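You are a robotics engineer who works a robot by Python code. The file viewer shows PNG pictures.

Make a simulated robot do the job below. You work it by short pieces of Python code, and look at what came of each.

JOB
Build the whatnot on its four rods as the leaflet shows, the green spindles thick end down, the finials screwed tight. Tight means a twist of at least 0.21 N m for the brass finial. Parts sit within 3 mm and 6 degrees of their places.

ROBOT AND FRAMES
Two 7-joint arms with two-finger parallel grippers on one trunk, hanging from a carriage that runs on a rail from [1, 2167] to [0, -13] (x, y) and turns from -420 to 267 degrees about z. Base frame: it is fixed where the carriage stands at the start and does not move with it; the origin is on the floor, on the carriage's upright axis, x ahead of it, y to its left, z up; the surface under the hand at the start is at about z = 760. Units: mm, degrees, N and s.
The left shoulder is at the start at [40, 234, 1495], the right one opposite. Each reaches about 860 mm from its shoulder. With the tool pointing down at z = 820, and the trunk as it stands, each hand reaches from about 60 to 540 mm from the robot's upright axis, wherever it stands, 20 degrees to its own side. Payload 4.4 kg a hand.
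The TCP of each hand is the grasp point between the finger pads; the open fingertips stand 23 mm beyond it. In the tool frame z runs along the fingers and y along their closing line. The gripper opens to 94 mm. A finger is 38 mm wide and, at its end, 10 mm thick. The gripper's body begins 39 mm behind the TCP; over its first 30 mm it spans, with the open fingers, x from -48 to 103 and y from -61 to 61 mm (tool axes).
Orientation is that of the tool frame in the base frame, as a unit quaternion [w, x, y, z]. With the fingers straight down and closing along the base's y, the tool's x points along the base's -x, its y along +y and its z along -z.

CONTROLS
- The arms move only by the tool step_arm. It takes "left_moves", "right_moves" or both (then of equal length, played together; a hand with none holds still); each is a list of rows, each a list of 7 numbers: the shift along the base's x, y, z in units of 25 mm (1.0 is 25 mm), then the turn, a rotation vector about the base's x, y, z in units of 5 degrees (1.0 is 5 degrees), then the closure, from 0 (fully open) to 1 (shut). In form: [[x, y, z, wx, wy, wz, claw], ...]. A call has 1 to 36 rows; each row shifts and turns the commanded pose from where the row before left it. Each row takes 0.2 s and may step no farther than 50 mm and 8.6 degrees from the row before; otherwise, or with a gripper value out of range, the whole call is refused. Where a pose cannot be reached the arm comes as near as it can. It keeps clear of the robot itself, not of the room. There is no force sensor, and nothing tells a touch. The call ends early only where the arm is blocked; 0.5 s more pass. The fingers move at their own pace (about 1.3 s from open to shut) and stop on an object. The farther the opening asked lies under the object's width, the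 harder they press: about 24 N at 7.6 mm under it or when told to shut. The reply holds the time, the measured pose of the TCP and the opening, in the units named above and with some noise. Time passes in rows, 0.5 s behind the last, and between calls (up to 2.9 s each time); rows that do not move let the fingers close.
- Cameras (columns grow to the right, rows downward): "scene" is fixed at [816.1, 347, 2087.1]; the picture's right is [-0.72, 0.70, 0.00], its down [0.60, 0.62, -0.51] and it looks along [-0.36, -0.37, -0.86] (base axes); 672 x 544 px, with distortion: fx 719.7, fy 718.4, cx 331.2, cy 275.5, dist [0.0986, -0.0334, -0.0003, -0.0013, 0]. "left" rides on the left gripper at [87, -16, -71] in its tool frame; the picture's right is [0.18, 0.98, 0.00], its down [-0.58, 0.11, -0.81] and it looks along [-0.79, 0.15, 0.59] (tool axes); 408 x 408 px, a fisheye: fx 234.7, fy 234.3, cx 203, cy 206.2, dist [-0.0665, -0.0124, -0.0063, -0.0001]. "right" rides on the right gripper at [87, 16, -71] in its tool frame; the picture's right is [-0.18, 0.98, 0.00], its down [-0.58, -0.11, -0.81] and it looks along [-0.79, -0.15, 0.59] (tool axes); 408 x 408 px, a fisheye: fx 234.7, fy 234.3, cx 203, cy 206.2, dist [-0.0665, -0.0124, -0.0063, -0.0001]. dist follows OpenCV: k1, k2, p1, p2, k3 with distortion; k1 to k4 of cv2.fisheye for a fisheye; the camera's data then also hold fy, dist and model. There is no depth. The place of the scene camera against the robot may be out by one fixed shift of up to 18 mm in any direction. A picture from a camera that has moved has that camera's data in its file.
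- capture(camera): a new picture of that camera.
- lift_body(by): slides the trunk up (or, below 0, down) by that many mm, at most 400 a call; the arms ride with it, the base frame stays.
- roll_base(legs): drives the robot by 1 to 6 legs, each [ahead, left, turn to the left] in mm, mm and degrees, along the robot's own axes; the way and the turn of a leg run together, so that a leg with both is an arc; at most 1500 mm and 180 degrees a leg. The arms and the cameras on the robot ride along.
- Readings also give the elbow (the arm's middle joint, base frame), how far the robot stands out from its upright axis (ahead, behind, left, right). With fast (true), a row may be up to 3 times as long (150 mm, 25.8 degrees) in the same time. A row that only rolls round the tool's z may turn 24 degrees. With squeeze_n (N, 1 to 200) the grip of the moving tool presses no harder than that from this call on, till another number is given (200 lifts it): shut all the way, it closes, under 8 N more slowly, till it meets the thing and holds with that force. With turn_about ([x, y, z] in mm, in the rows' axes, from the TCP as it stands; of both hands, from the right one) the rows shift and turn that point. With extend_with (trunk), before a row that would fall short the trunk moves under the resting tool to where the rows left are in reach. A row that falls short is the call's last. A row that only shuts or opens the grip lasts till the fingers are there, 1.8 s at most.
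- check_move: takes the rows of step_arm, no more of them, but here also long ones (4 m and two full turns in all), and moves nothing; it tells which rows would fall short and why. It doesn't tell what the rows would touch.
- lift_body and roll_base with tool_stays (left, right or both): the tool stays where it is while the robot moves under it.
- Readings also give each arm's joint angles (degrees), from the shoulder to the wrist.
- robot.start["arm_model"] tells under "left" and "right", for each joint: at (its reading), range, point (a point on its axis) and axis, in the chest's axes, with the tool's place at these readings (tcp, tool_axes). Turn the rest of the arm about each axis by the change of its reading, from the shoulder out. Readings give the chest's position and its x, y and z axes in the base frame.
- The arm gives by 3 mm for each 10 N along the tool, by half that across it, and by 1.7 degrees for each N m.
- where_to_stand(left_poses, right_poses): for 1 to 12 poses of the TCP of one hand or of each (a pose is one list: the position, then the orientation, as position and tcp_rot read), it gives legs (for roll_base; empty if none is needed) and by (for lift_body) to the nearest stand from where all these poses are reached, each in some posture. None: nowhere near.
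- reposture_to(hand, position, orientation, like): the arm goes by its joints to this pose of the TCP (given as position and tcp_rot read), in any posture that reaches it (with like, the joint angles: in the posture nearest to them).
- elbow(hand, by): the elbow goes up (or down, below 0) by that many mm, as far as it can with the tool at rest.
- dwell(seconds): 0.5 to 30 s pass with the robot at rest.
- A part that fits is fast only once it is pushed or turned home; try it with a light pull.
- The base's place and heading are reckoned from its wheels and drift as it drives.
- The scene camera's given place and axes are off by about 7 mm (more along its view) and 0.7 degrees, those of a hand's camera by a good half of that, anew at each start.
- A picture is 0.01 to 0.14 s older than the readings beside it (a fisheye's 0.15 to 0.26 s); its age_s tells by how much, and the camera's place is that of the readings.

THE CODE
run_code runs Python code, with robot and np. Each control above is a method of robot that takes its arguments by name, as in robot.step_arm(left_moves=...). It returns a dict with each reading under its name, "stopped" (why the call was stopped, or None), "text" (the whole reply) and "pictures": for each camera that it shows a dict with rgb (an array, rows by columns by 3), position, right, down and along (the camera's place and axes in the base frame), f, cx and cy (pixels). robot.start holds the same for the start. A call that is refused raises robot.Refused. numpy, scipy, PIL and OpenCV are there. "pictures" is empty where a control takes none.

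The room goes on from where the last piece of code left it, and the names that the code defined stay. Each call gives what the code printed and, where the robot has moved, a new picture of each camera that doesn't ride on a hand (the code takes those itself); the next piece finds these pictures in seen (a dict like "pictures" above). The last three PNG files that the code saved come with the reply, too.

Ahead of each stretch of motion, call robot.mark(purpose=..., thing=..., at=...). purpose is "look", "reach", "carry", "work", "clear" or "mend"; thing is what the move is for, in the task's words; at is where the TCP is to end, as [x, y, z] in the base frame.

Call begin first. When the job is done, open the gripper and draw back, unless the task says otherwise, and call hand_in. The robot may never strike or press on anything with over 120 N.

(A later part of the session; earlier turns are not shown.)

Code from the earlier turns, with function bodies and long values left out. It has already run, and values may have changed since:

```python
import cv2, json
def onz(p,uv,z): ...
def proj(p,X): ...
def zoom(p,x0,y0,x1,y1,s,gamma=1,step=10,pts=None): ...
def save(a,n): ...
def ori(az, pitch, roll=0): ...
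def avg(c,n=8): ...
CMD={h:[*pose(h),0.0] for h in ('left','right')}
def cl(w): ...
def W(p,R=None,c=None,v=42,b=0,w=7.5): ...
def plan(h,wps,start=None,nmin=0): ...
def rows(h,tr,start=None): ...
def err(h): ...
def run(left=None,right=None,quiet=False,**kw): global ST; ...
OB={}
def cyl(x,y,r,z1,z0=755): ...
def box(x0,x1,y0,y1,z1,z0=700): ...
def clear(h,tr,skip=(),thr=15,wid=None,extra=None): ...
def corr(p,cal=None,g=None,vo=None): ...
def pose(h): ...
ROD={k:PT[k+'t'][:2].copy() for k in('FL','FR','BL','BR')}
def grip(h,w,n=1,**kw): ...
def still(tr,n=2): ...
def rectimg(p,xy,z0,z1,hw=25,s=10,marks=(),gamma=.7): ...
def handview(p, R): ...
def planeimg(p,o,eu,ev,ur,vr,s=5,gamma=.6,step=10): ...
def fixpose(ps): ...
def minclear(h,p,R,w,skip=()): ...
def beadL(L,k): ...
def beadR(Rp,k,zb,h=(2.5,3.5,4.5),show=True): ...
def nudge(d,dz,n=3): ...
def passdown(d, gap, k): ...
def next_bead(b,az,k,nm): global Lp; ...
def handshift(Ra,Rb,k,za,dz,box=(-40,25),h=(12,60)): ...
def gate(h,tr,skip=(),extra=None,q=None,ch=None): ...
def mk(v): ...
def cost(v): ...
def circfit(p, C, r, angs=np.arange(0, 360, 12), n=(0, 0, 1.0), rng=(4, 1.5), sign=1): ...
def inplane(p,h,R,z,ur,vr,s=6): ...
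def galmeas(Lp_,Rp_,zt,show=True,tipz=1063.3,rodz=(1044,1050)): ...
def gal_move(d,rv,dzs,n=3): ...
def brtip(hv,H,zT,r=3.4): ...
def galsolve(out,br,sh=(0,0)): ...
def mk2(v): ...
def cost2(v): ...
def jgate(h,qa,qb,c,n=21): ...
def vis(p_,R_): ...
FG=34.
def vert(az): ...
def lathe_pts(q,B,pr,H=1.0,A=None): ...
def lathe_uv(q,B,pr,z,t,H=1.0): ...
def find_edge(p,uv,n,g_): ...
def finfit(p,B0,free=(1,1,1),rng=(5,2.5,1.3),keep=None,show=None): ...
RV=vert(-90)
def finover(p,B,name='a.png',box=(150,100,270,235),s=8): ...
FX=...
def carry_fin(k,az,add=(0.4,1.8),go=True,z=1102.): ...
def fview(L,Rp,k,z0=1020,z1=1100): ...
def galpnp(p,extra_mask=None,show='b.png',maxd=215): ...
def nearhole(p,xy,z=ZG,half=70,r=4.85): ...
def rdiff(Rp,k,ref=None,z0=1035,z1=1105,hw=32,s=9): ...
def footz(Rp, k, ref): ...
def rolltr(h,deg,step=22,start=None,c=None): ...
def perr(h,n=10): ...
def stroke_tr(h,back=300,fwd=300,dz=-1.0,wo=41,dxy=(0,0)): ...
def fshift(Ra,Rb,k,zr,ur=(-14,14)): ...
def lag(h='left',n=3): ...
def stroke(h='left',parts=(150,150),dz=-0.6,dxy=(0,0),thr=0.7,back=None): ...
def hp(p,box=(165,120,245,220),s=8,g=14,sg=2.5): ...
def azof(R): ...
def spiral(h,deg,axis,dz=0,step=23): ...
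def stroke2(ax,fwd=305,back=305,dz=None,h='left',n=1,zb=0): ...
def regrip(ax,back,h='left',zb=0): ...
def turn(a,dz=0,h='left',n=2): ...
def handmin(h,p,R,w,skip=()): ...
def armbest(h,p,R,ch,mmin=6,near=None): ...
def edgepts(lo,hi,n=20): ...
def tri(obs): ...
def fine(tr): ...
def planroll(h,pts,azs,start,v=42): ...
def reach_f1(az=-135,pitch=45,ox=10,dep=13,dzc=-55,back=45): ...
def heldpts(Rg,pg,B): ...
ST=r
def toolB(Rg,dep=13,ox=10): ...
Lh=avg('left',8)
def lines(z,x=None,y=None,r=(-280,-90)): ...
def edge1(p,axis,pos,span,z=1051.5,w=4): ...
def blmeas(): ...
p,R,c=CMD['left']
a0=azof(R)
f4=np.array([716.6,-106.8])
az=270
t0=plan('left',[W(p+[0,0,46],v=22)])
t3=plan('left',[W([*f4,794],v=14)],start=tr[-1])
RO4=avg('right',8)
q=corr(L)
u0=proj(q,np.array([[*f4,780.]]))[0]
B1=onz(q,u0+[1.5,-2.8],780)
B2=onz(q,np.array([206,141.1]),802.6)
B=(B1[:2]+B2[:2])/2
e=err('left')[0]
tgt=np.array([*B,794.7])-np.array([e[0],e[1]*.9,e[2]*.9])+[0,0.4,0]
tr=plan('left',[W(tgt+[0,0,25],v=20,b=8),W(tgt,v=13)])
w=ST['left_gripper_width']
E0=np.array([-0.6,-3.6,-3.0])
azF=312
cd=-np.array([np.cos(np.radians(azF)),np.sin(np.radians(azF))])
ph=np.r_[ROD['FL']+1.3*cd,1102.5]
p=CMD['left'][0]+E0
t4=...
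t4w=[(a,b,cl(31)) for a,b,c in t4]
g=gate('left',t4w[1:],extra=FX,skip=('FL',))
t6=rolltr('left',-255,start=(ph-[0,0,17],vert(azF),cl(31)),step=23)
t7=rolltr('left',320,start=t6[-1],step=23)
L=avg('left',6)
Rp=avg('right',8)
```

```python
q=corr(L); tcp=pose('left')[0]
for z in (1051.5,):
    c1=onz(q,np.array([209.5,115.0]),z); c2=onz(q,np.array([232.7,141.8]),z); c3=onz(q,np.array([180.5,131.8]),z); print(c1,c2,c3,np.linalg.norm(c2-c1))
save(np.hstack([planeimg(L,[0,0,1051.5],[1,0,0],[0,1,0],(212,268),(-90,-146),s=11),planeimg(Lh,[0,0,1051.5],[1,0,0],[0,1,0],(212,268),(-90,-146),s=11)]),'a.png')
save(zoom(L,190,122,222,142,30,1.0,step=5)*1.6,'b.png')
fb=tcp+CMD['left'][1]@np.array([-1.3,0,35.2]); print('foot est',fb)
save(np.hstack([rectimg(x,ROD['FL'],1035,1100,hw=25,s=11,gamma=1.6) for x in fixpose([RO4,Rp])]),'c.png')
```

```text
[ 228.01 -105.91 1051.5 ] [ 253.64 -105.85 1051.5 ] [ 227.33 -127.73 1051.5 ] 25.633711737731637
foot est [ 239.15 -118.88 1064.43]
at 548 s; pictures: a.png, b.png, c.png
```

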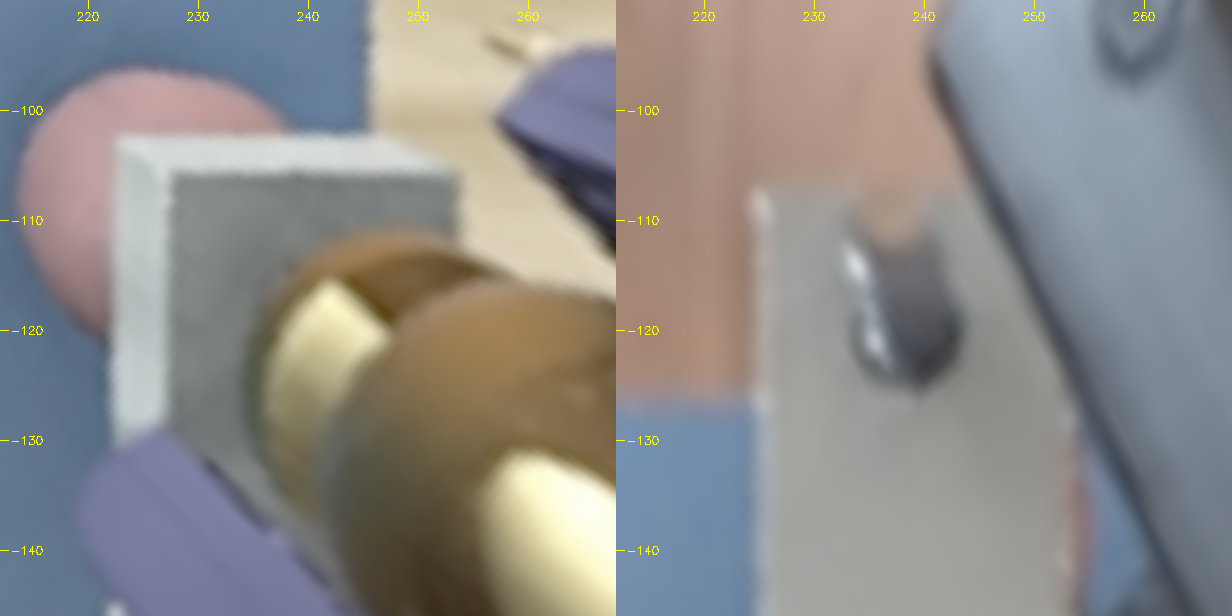

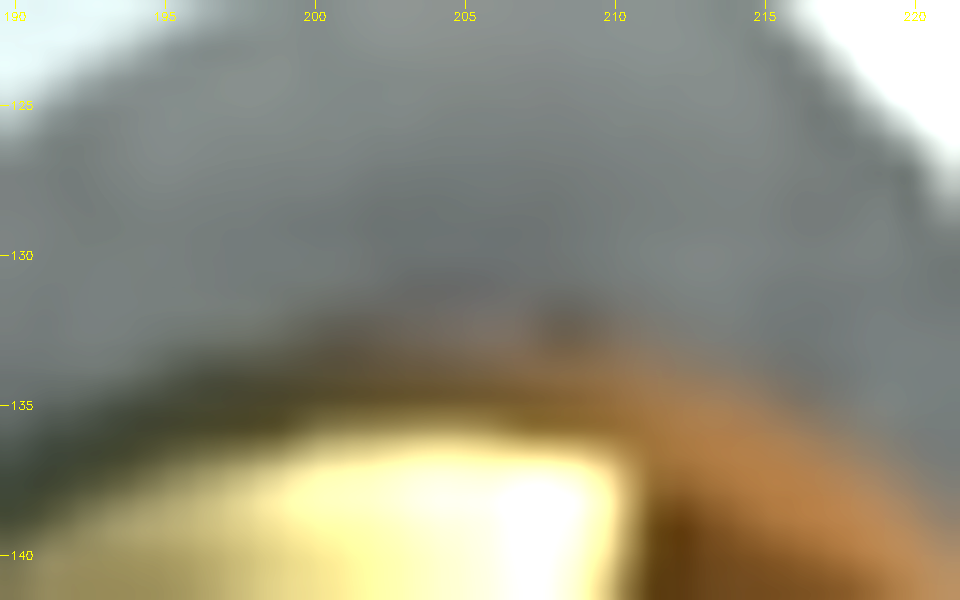

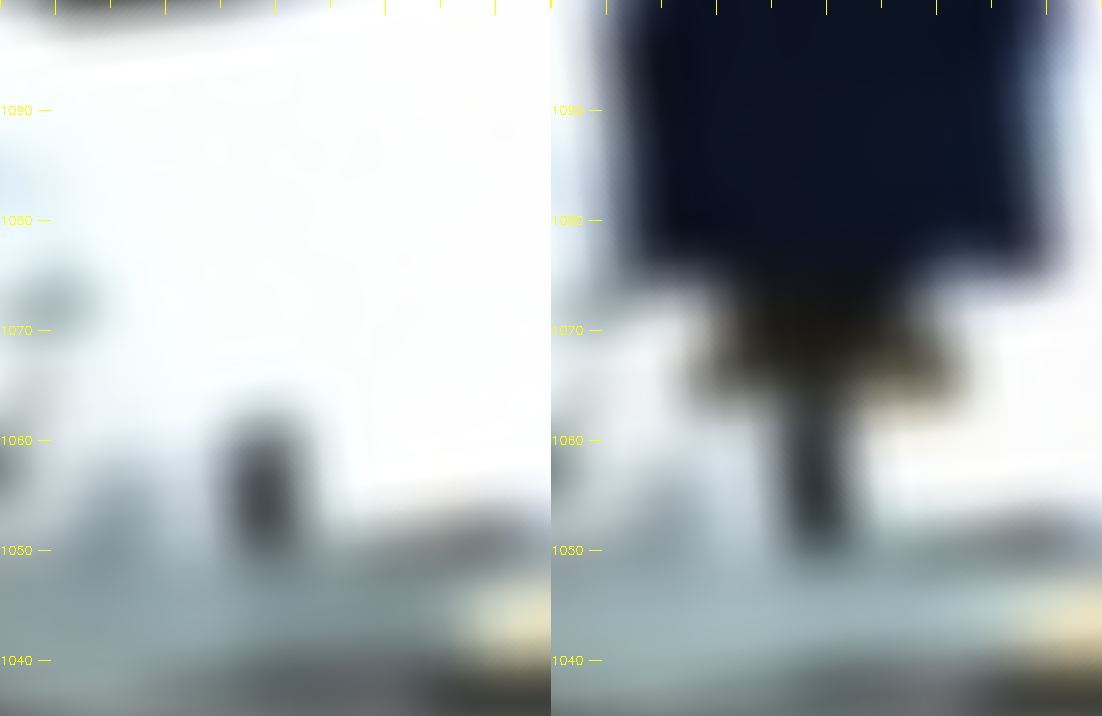

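```python
nudge((0.95,-0.2),[0.4],3)
L2=avg('left',6); R2=avg('right',8); print(pose('left')[0],footz(R2,'FL',Rp))
A_,B_=[handview(x,CMD['left'][1]) for x in (L,L2)]
ims=[planeimg(x,[0,0,-48],[1,0,0],[0,1,0],(-28,28),(28,-28),s=11) for x in (A_,B_)]
save(np.hstack(ims),'a.png')
def galedges(x):
    qq=corr(x); o=[]
    for axis,pos,span in ((0,-10.6,(-5,8)),(1,12,(-6,12))):
        s=np.arange(pos-3,pos+3,.1); t=np.arange(*span,.5); S_,T_=np.meshgrid(s,t); X=np.stack([S_,T_,np.full_like(S_,-48)] if axis==0 else [T_,S_,np.full_like(S_,-48)],-1)
        uv=proj(qq,X.reshape(-1,3)).reshape(*S_.shape,2).astype(np.float32); a=cv2.remap(np.asarray(x['rgb'],np.float32),uv[...,0],uv[...,1],cv2.INTER_CUBIC).mean(0).mean(1)
        g=np.abs(np.gradient(cv2.GaussianBlur(a[None],(0,0),3)[0])); o.append(round(s[g[4:-4].argmax()+4],2))
    return np.array(o)
print(galedges(A_),galedges(B_))
save(np.hstack([rectimg(x,ROD['FL'],1035,1100,hw=25,s=11,gamma=1.6) for x in fixpose([Rp,R2])]),'c.png')
save(zoom(L2,190,122,222,142,30,1.0,step=5)*1.6,'b.png')
```

```text
left 4 rows [239.9, -116.2, 1100.3] err [-1.9  -3.62 -4.99] [ 0.05 -0.05  0.09] w 31.1 q [103.7, 43.1, -105.0, 125.3, 95.0, -79.9, 110.5] el [525.6, 30.1, 1317.6] chest 1255.2 t 549.0
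[ 238.47 -117.65 1100.91] (np.float64(-1.25), np.float64(1.0), 0.99)
[-11.3  12.3] [-13.2  12.8]
at 549 s; pictures: scene, a.png, c.png, b.png
```

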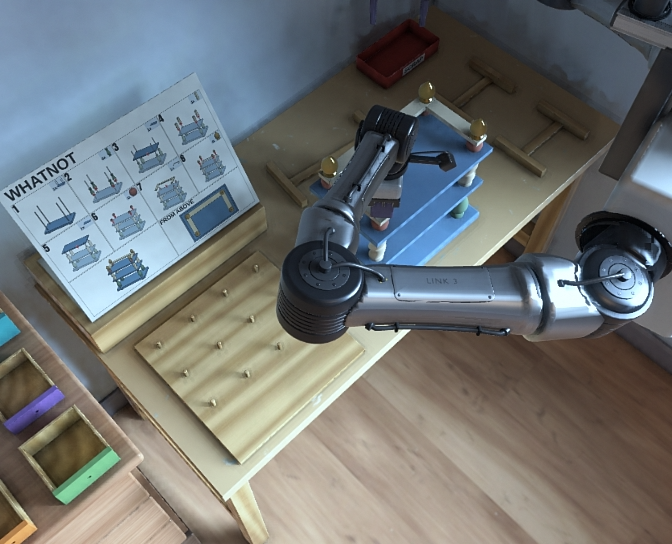

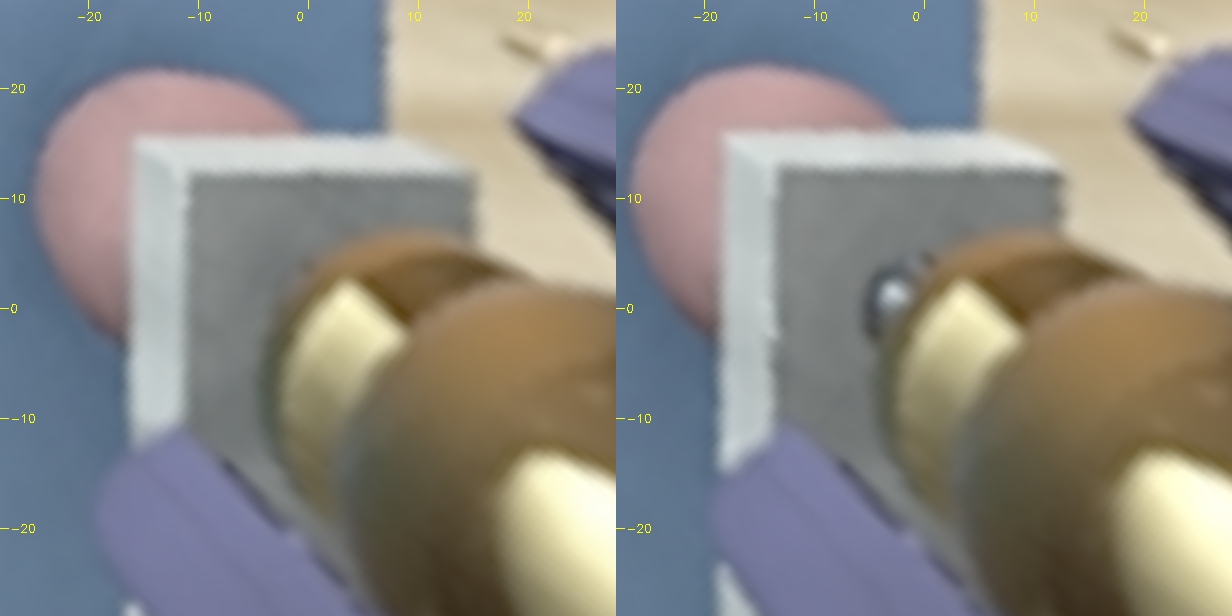

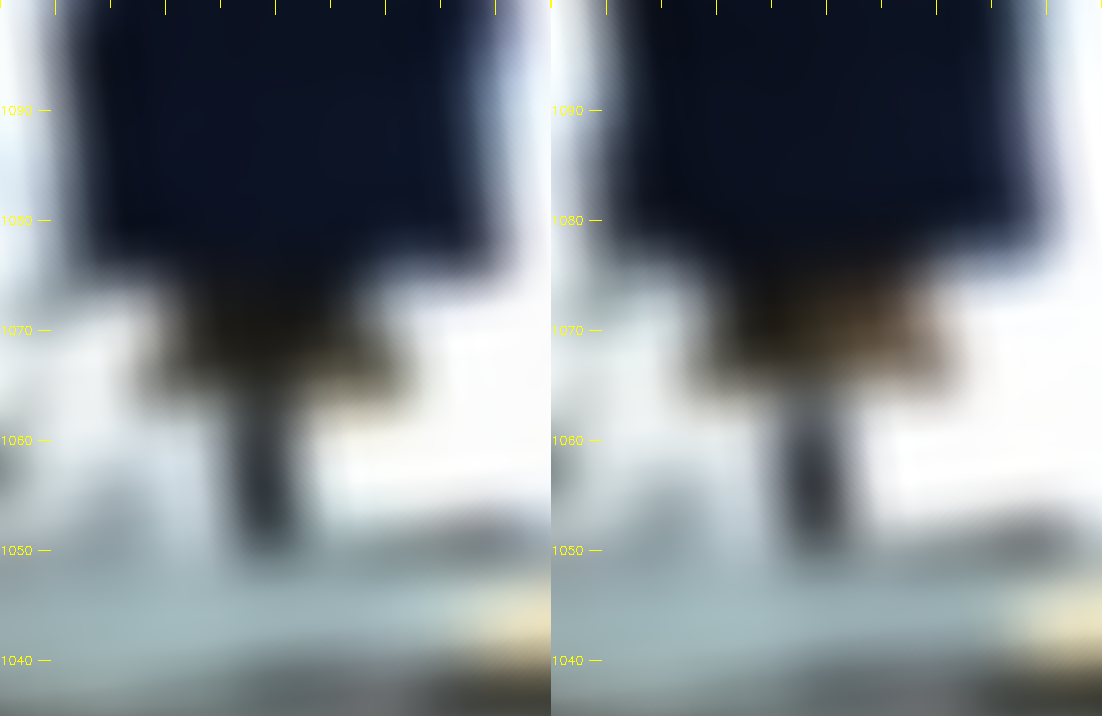

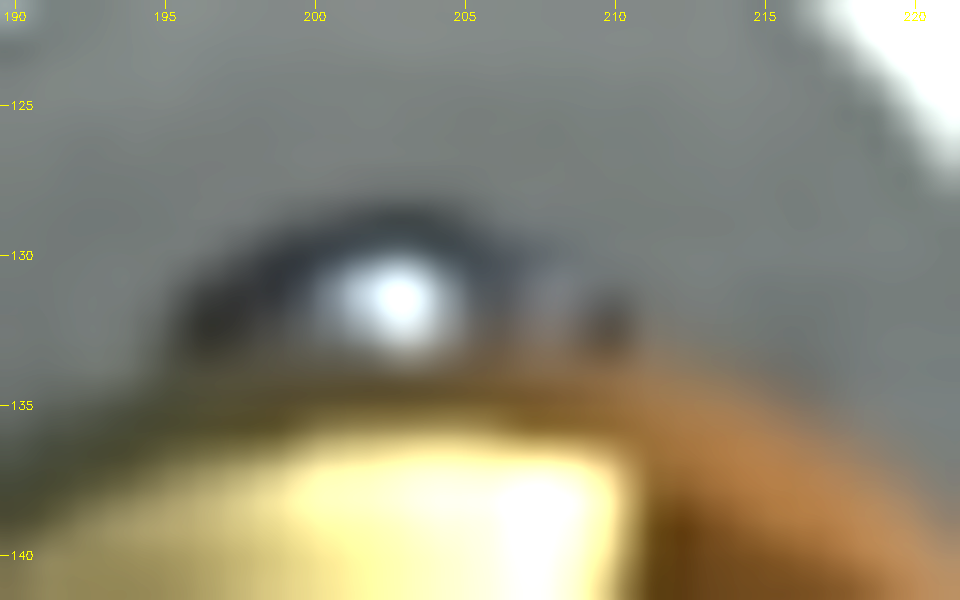

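```python
nudge((-0.25,0.0),[-2.2,-4.6],2)
R3=avg('right',6); fz=footz(R3,'FL',R2); print(fz,err('left'))
if fz[1]<-3.6:
    nudge((0,0),[-2.5,-5,-6.8],2); R3=avg('right',6); print(footz(R3,'FL',R2),err('left'),pose('left')[0])
L3=avg('left',4)
save(np.hstack([rectimg(x,ROD['FL'],1035,1100,hw=25,s=11,gamma=1.6) for x in fixpose([R2,R3])]),'c.png')
finover(handview(L3,RV),[0,0,-FG],s=6)
```

```text
left 4 rows [238.8, -117.2, 1096.0] err [-1.49 -3.96 -4.02] [-0.06 -0.18  0.09] w 31.1 q [103.3, 42.9, -105.2, 125.2, 94.5, -79.7, 110.7] el [524.3, 28.8, 1313.1] chest 1255.2 t 549.9
(np.float64(0.5), np.float64(-4.0), 0.98) (array([-1.49, -3.96, -4.02]), array([-0.06, -0.18,  0.09]))
left 5 rows [239.9, -118.1, 1091.0] err [-1.53 -4.72 -2.39] [ 0.01 -0.1   0.04] w 31.1 q [102.7, 42.9, -105.4, 125.3, 93.7, -79.4, 110.8] el [526.4, 26.3, 1310.7] chest 1255.3 t 551.0
(np.float64(0.75), np.float64(-8.75), 0.94) (array([-1.53, -4.72, -2.39]), array([ 0.01, -0.1 ,  0.04])) [ 238.59 -118.75 1092.11]
at 551 s; pictures: scene, c.png, a.png
```

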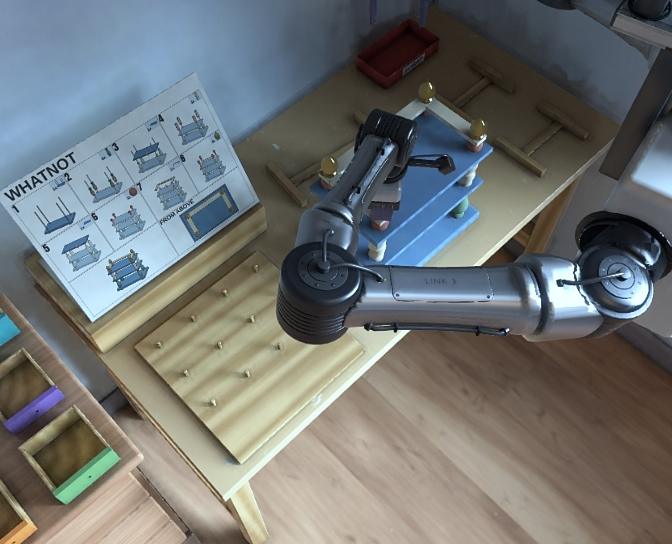

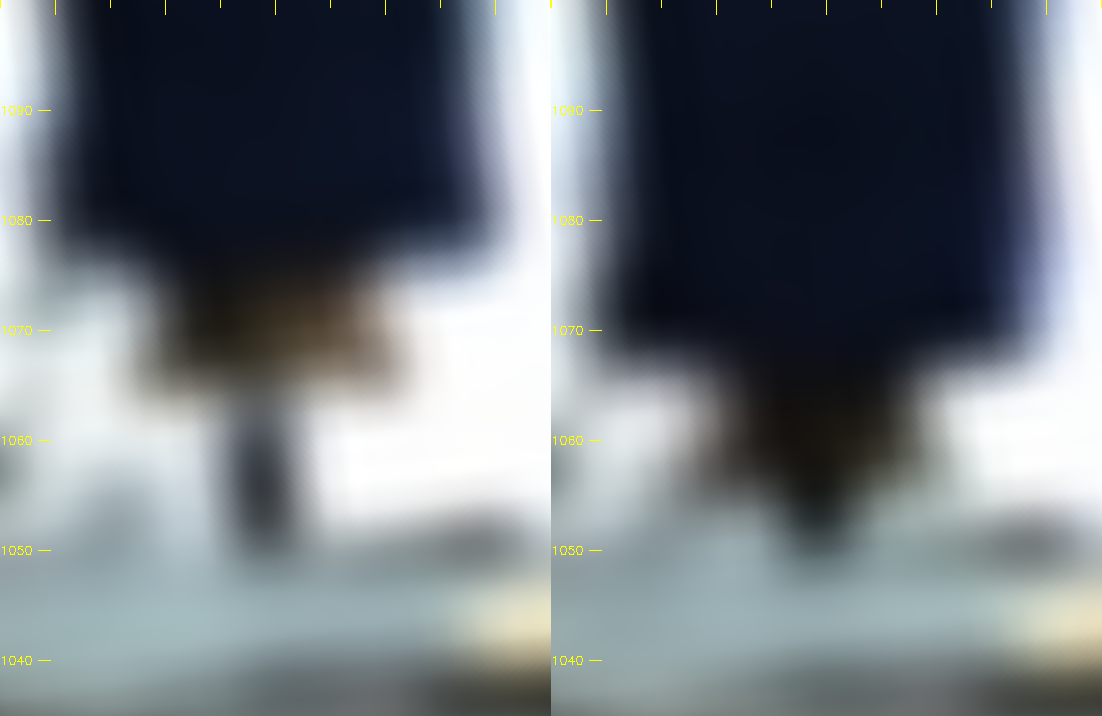

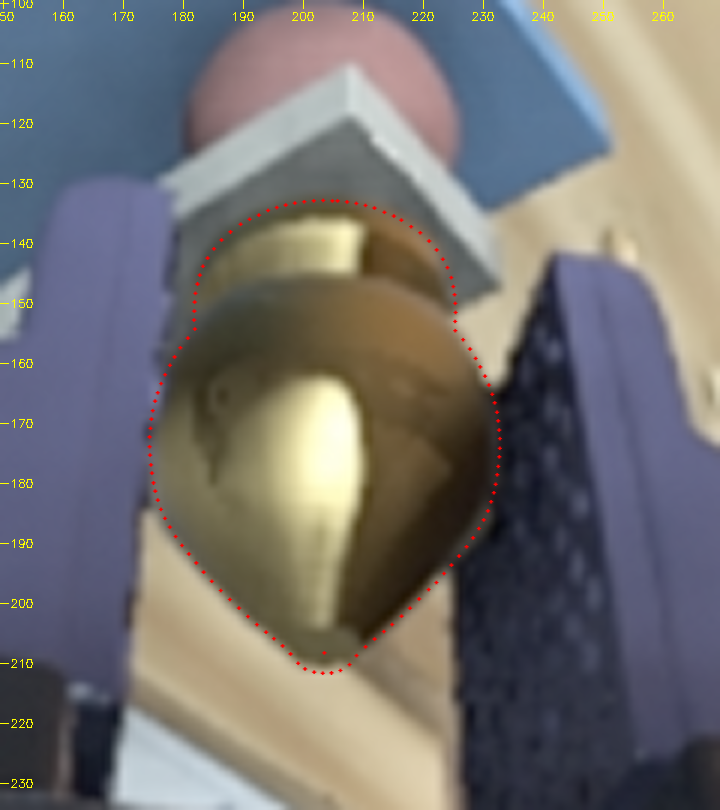

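```python
AXF=CMD['left'][0][:2]-1.2*cd; print(AXF)
tr=spiral('left',-270,AXF); tb=rolltr('left',316,start=tr[-1],step=23); g=gate('left',[(a+[-1,-4,-4],b,c) for a,b,c in tr+tb],skip=('FL',)); print(g); assert g['hand'][0]>7 and not g['short'] and min(g['mg'])>8
robot.mark(purpose='work',thing='screw the brass finial onto the front left rod',at=[*AXF,1089])
run(left=still(tr,1)); LA=avg('left',4); RA=avg('right',6); print(pose('left')[0])
pics=[];rp=[]
for i in range(3):
    stroke2(AXF,fwd=316,back=316,zb=1.0 if i==0 else 0.3,n=2); pics.append(avg('left',4)); rp.append(avg('right',6)); t=pose('left')[0]; print(t)
    if t[2]<1080 or ST['stopped']: break
save(np.hstack([zoom(x,165,100,245,225,4,.6) for x in [LA]+pics]),'a.png')
save(np.hstack([rectimg(x,ROD['FL'],1035,1105,hw=22,s=7,gamma=1.1) for x in fixpose([RA]+rp)]),'b.png')
```

```text
[ 240.93 -114.92]
{'n': 28, 'hand': (15, 'galL', 'fing'), 'arm': (148, 'FL', 'fore'), 'mg': [67, 66, 41, 19, 70, 33, 13], 'short': False, 'q': [103.2, 42.6, -106.2, 124.8, 94.0, -78.6, 156.3], 'el': [524.0, 27.0, 1315.0]}
left 14 rows [240.5, -118.5, 1090.2] err [-1.2  -4.77 -3.68] [0.06 0.06 0.11] w 31.1 q [99.5, 43.5, -101.6, 124.9, 92.8, -82.0, -159.4] el [527.5, 29.6, 1297.9] chest 1254.8 t 554.0
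[ 238.84 -120.49 1090.82]
left 34 rows [241.2, -117.8, 1090.4] err [-0.25 -3.36 -3.87] [ 0.28 -0.29  0.17] w 30.2 q [98.9, 43.7, -101.5, 125.1, 92.4, -82.3, -159.4] el [529.3, 31.9, 1295.5] chest 1259.3 t 562.8
[ 240.68 -118.28 1090.31]
left 34 rows [241.7, -117.6, 1087.6] err [ 0.95 -2.92 -4.23] [ 0.15 -0.15  0.36] w 31.1 q [99.4, 43.6, -102.1, 125.1, 92.5, -81.9, -159.1] el [529.3, 31.9, 1295.5] chest 1254.2 t 571.0
[ 241.87 -117.84 1088.94]
left 34 rows [241.9, -118.9, 1086.5] err [-1.23 -3.46 -5.48] [ 0.17 -0.17  0.2 ] w 30.5 q [99.6, 43.5, -102.3, 125.1, 92.5, -81.7, -159.2] el [528.4, 26.7, 1297.1] chest 1254.5 t 579.2
[ 239.69 -118.38 1086.67]
at 579 s; pictures: scene, a.png, b.png
```

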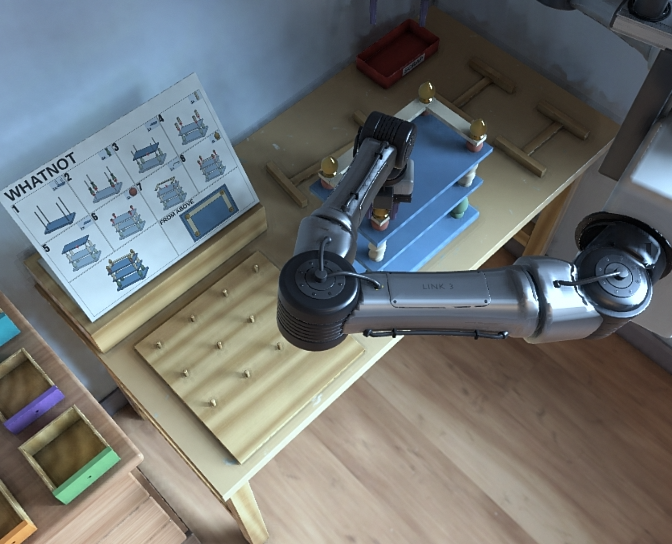

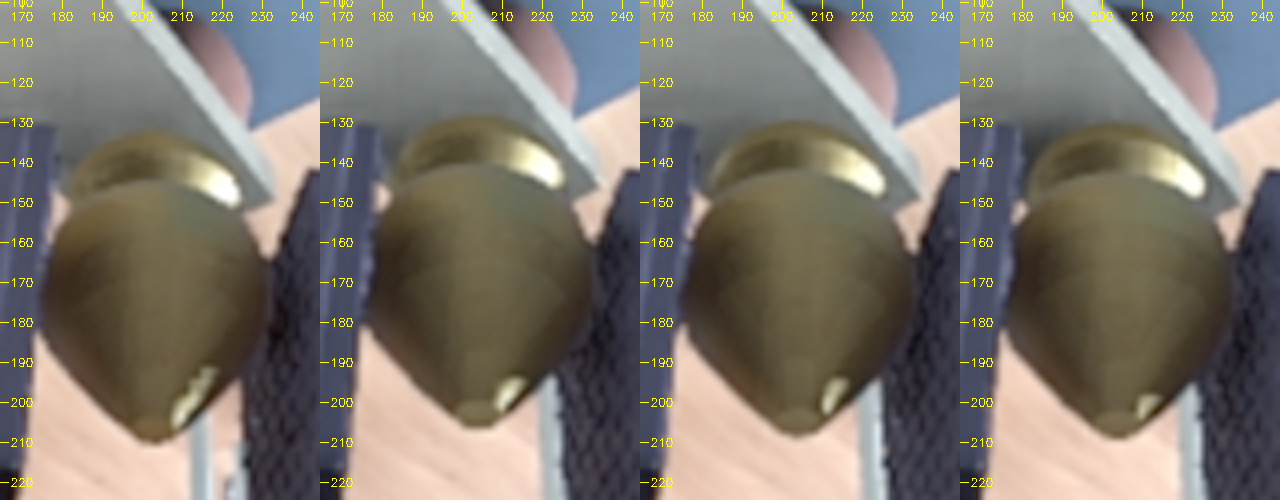

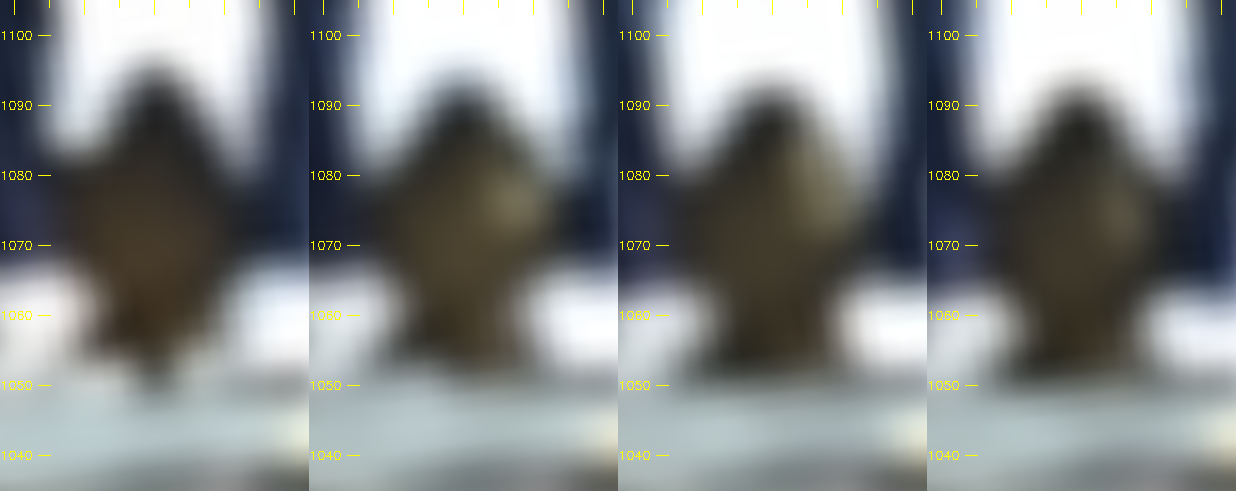

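```python
b0=regrip(AXF,316,zb=-1.2)
log=[]
for a in (175,65,37,22,16):
    log.append(turn(a,dz=-0.7 if a>100 else 0))
LB=avg('left',4); RB=avg('right',6)
save(np.hstack([zoom(x,165,100,245,225,6,.6) for x in [pics[-1],LB]]),'a.png')
save(np.hstack([rectimg(x,ROD['FL'],1035,1105,hw=22,s=9,gamma=1.1) for x in fixpose([rp[-1],RB])]),'b.png')
```

```text
gripped (array([ 0.18, -3.48, -6.02]), array([ 0.06, -0.01,  0.5 ])) 31.6 157.0
turned 175 (array([-1.77, -3.33, -6.39]), array([-0.01,  0.1 ,  0.01])) 31.2 -18.4
turned 65 (array([-1.97, -3.02, -6.74]), array([0.11, 0.18, 0.6 ])) 31.2 -82.7
turned 37 (array([-1.74, -3.23, -5.71]), array([ 0.09, -0.01,  0.71])) 31.1 -119.6
turned 22 (array([-1.04, -3.06, -6.46]), array([ 0.07, -0.16,  0.62])) 30.8 -141.7
turned 16 (array([ 0.12, -2.82, -5.5 ]), array([ 0.08, -0.05,  0.89])) 31.1 -157.5
at 591 s; pictures: scene, a.png, b.png
```

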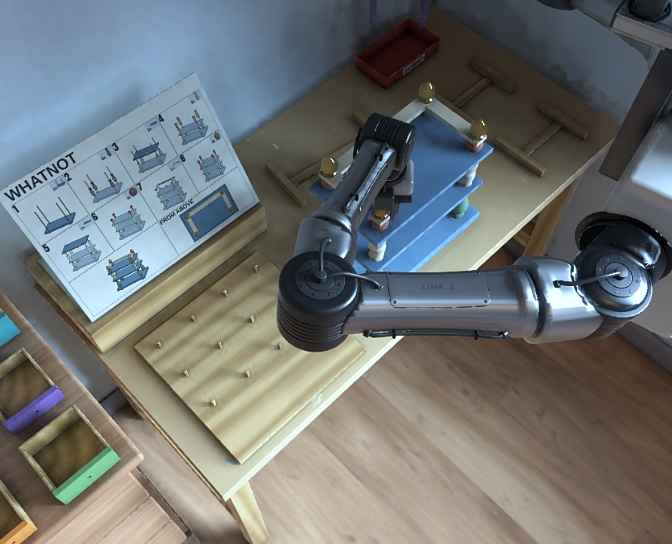

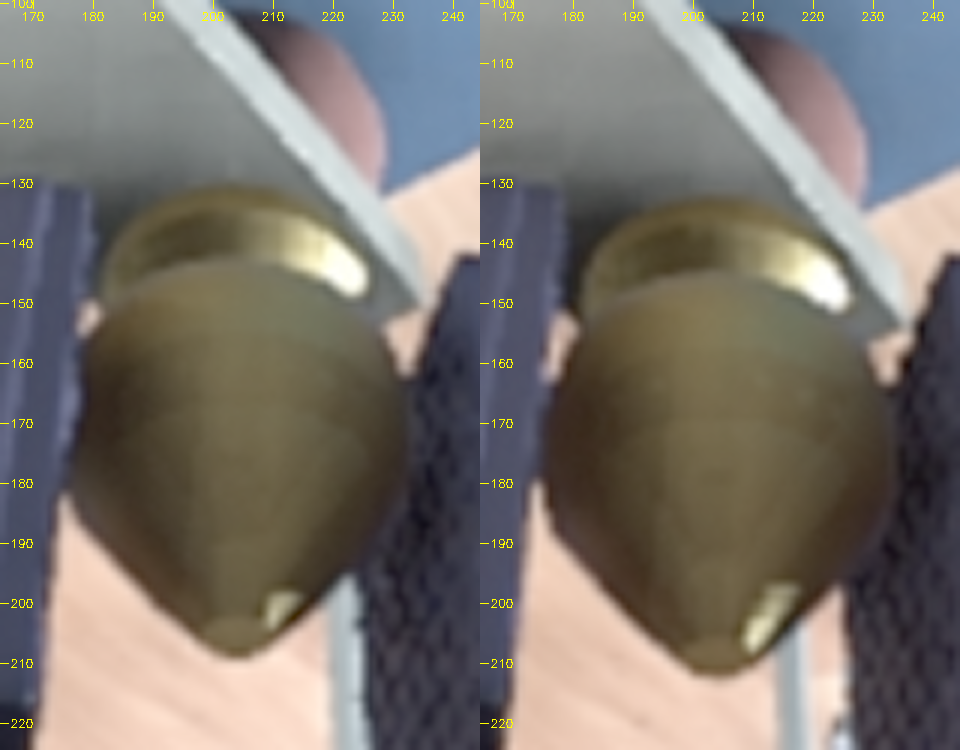

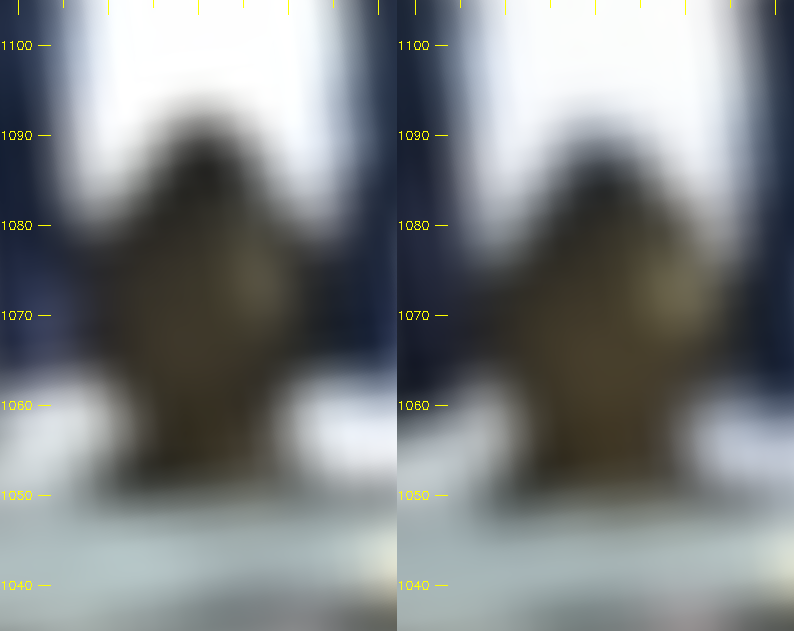

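```python
l1=err('left')[1][2]; q7a=ST['left_joint angles'][6]
robot.mark(purpose='clear',thing='brass finial on the front left rod',at=list(CMD['left'][0]+[0,0,50]))
grip('left',52); l2=err('left')[1][2]; print('twist held',(l1-l2)/1.7,'q7',q7a,ST['left_joint angles'][6],l1,l2)
OB['finFL']=cyl(*ROD['FL'],16,1095,1052)
L=avg('left',6); Rr_=avg('right',8)
save(np.hstack([cv2.resize(np.asarray(x['rgb'],np.float32),None,fx=2,fy=2) for x in (L,Rr_)]),'a.png')
```

```text
left 1 rows [241.0, -118.3, 1082.9] err [-0.67 -3.6  -6.33] [ 0.17 -0.11  0.46] w 52.3 q [99.4, 43.6, -102.6, 125.2, 92.1, -81.3, -158.0] el [528.8, 28.6, 1296.0] chest 1254.7 t 591.7
twist held 0.25457435153453917 q7 -157.5 -158.0 0.889537443277682 0.45676104566896547
at 592 s; pictures: scene, a.png
```

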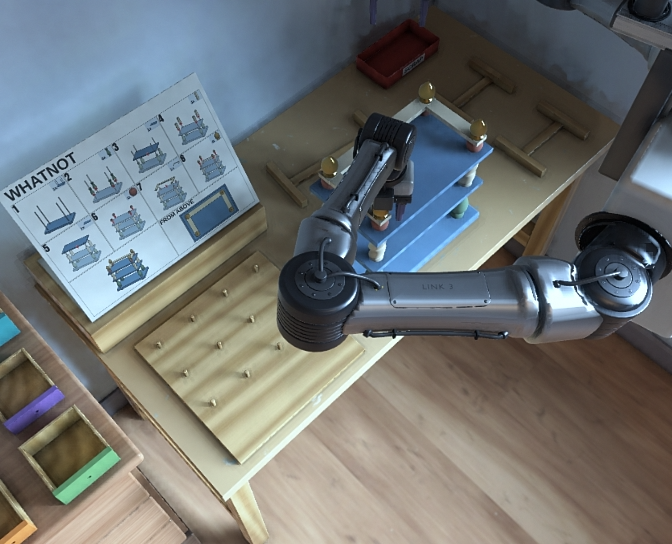

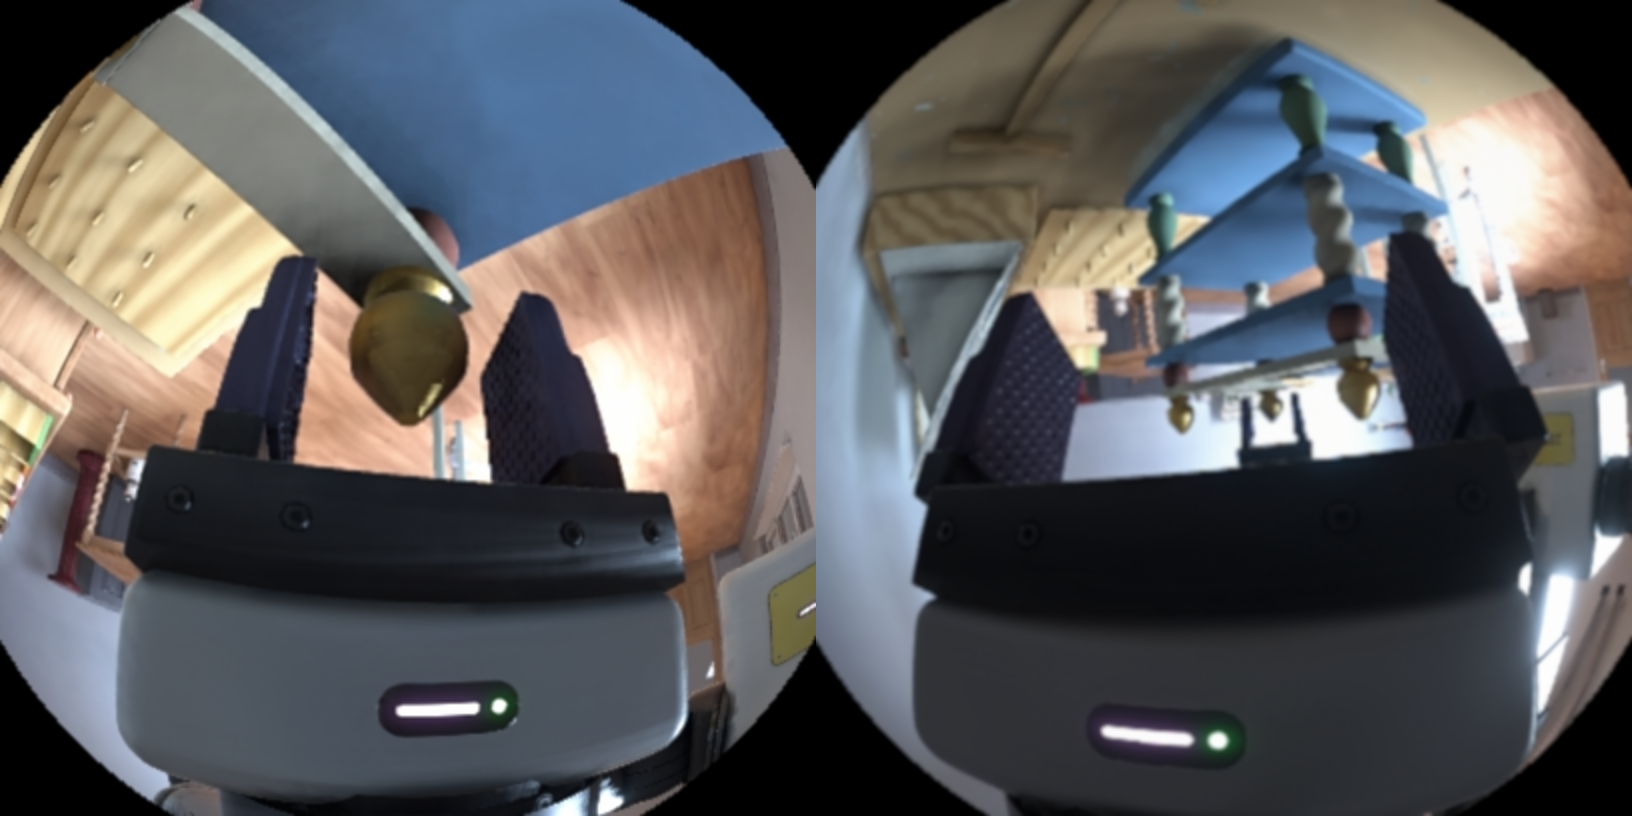

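```python
p,R,c=CMD['left']; a0=azof(R)
tl=plan('left',[W(p+[0,0,58],v=22,b=14),W([440,-70,1170],vert(a0+45),cl(90),v=32)])
gl=gate('left',[(a+[-1,-3.5,-6],b,c_) for a,b,c_ in tl],skip=('finFL','FL')); print(gl); clear('left',[(a+[-1,-3.5,-6],b,c_) for a,b,c_ in tl],thr=25)
pr,Rr,cr=CMD['right']; azr=np.degrees(np.arctan2(Rr[1,2],Rr[0,2])); print(pr,azr)
for tgt,a_,pi_ in (((-240,-330,1110),azr-12,66),((-250,-280,1110),azr-20,70),((-230,-350,1100),azr-10,62)):
    trr=plan('right',[W(tgt,ori(a_,pi_,180),v=22)]); print(tgt,gate('right',trr))
```

```text
{'n': 10, 'hand': (19, 'galL', 'fing'), 'arm': (120, 'finFL', 'fore'), 'mg': [59, 66, 45, 18, 64, 21, 12], 'short': False, 'q': [110.8, 72.9, -101.5, 121.7, 99.5, -94.0, -145.6], 'el': [607.0, 206.0, 1298.0]}
clear: {('FL', 'fing'): (23.9, 0), ('galL', 'fing'): (19.2, 0), ('finFL', 'fing'): (9.9, 0)}
[-138.49 -434.65 1070.52] 41.0
(-240, -330, 1110) {'n': 8, 'hand': (106, 'wallb', 'wrist'), 'arm': (-4, 'wall', 'elb'), 'mg': [94, 58, 80, 51, 57, 14, 74], 'short': False, 'q': [72.8, 60.9, -65.2, 92.1, 105.5, -94.3, -75.2], 'el': [-484.0, -99.0, 1206.0]}
(-250, -280, 1110) {'n': 10, 'hand': (108, 'wallb', 'wrist'), 'arm': (-39, 'wall', 'elb'), 'mg': [94, 58, 80, 38, 57, 14, 75], 'short': False, 'q': [71.1, 68.9, -65.1, 106.3, 103.3, -89.5, -62.0], 'el': [-519.0, -60.0, 1215.0]}
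(-230, -350, 1100) {'n': 7, 'hand': (106, 'wallb', 'wrist'), 'arm': (14, 'wall', 'elb'), 'mg': [94, 58, 80, 51, 57, 14, 74], 'short': False, 'q': [72.1, 57.0, -64.8, 85.2, 107.4, -95.1, -80.2], 'el': [-466.0, -114.0, 1198.0]}
at 592 s; pictures: none, as the robot has not moved
```

```python
trr=plan('right',[W((-190,-420,1160),ori(azr,62,180),v=14)]); gr=gate('right',trr); print(gr)
assert gr['arm'][0]>45 and gr['hand'][0]>60 and not gr['short'] and min(gr['mg'])>5
robot.mark(purpose='clear',thing='finished whatnot',at=[440,-70,1170])
run(left=still(tl,2),right=trr)
S=avg('scene',10); Rz=avg('right',10); Lz=avg('left',10)
save(zoom(S,280,60,520,330,4,.8,step=20),'a.png')
save(np.hstack([cv2.resize(np.asarray(x['rgb'],np.float32),None,fx=2,fy=2) for x in (Lz,Rz)]),'b.png')
save(zoom(S,0,65,270,330,4.5,1.0,step=50),'c.png')
```

```text
{'n': 9, 'hand': (98, 'wallb', 'wrist'), 'arm': (104, 'wall', 'elb'), 'mg': [86, 56, 80, 48, 57, 7, 72], 'short': False, 'q': [83.7, 40.9, -67.2, 60.5, 105.2, -107.6, -94.0], 'el': [-376.0, -177.0, 1233.0]}
left 12 rows [440.7, -73.0, 1165.1] err [-1.74 -3.56 -4.8 ] [ 0.   -0.04  0.34] w 90.0 q [110.4, 73.2, -100.9, 121.7, 99.6, -94.3, -145.3] el [606.0, 208.4, 1297.5] chest 1254.3 t 594.3
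right 12 rows [-191.1, -422.2, 1161.1] err [-0.64 -0.77  0.54] [-0.02 -0.26 -0.06] w 90.1 q [83.2, 40.5, -65.9, 59.9, 104.4, -108.1, -94.2] el [-371.0, -178.8, 1232.6] chest 1254.3 t 594.3
at 594 s; pictures: scene, a.png, b.png, c.png
```

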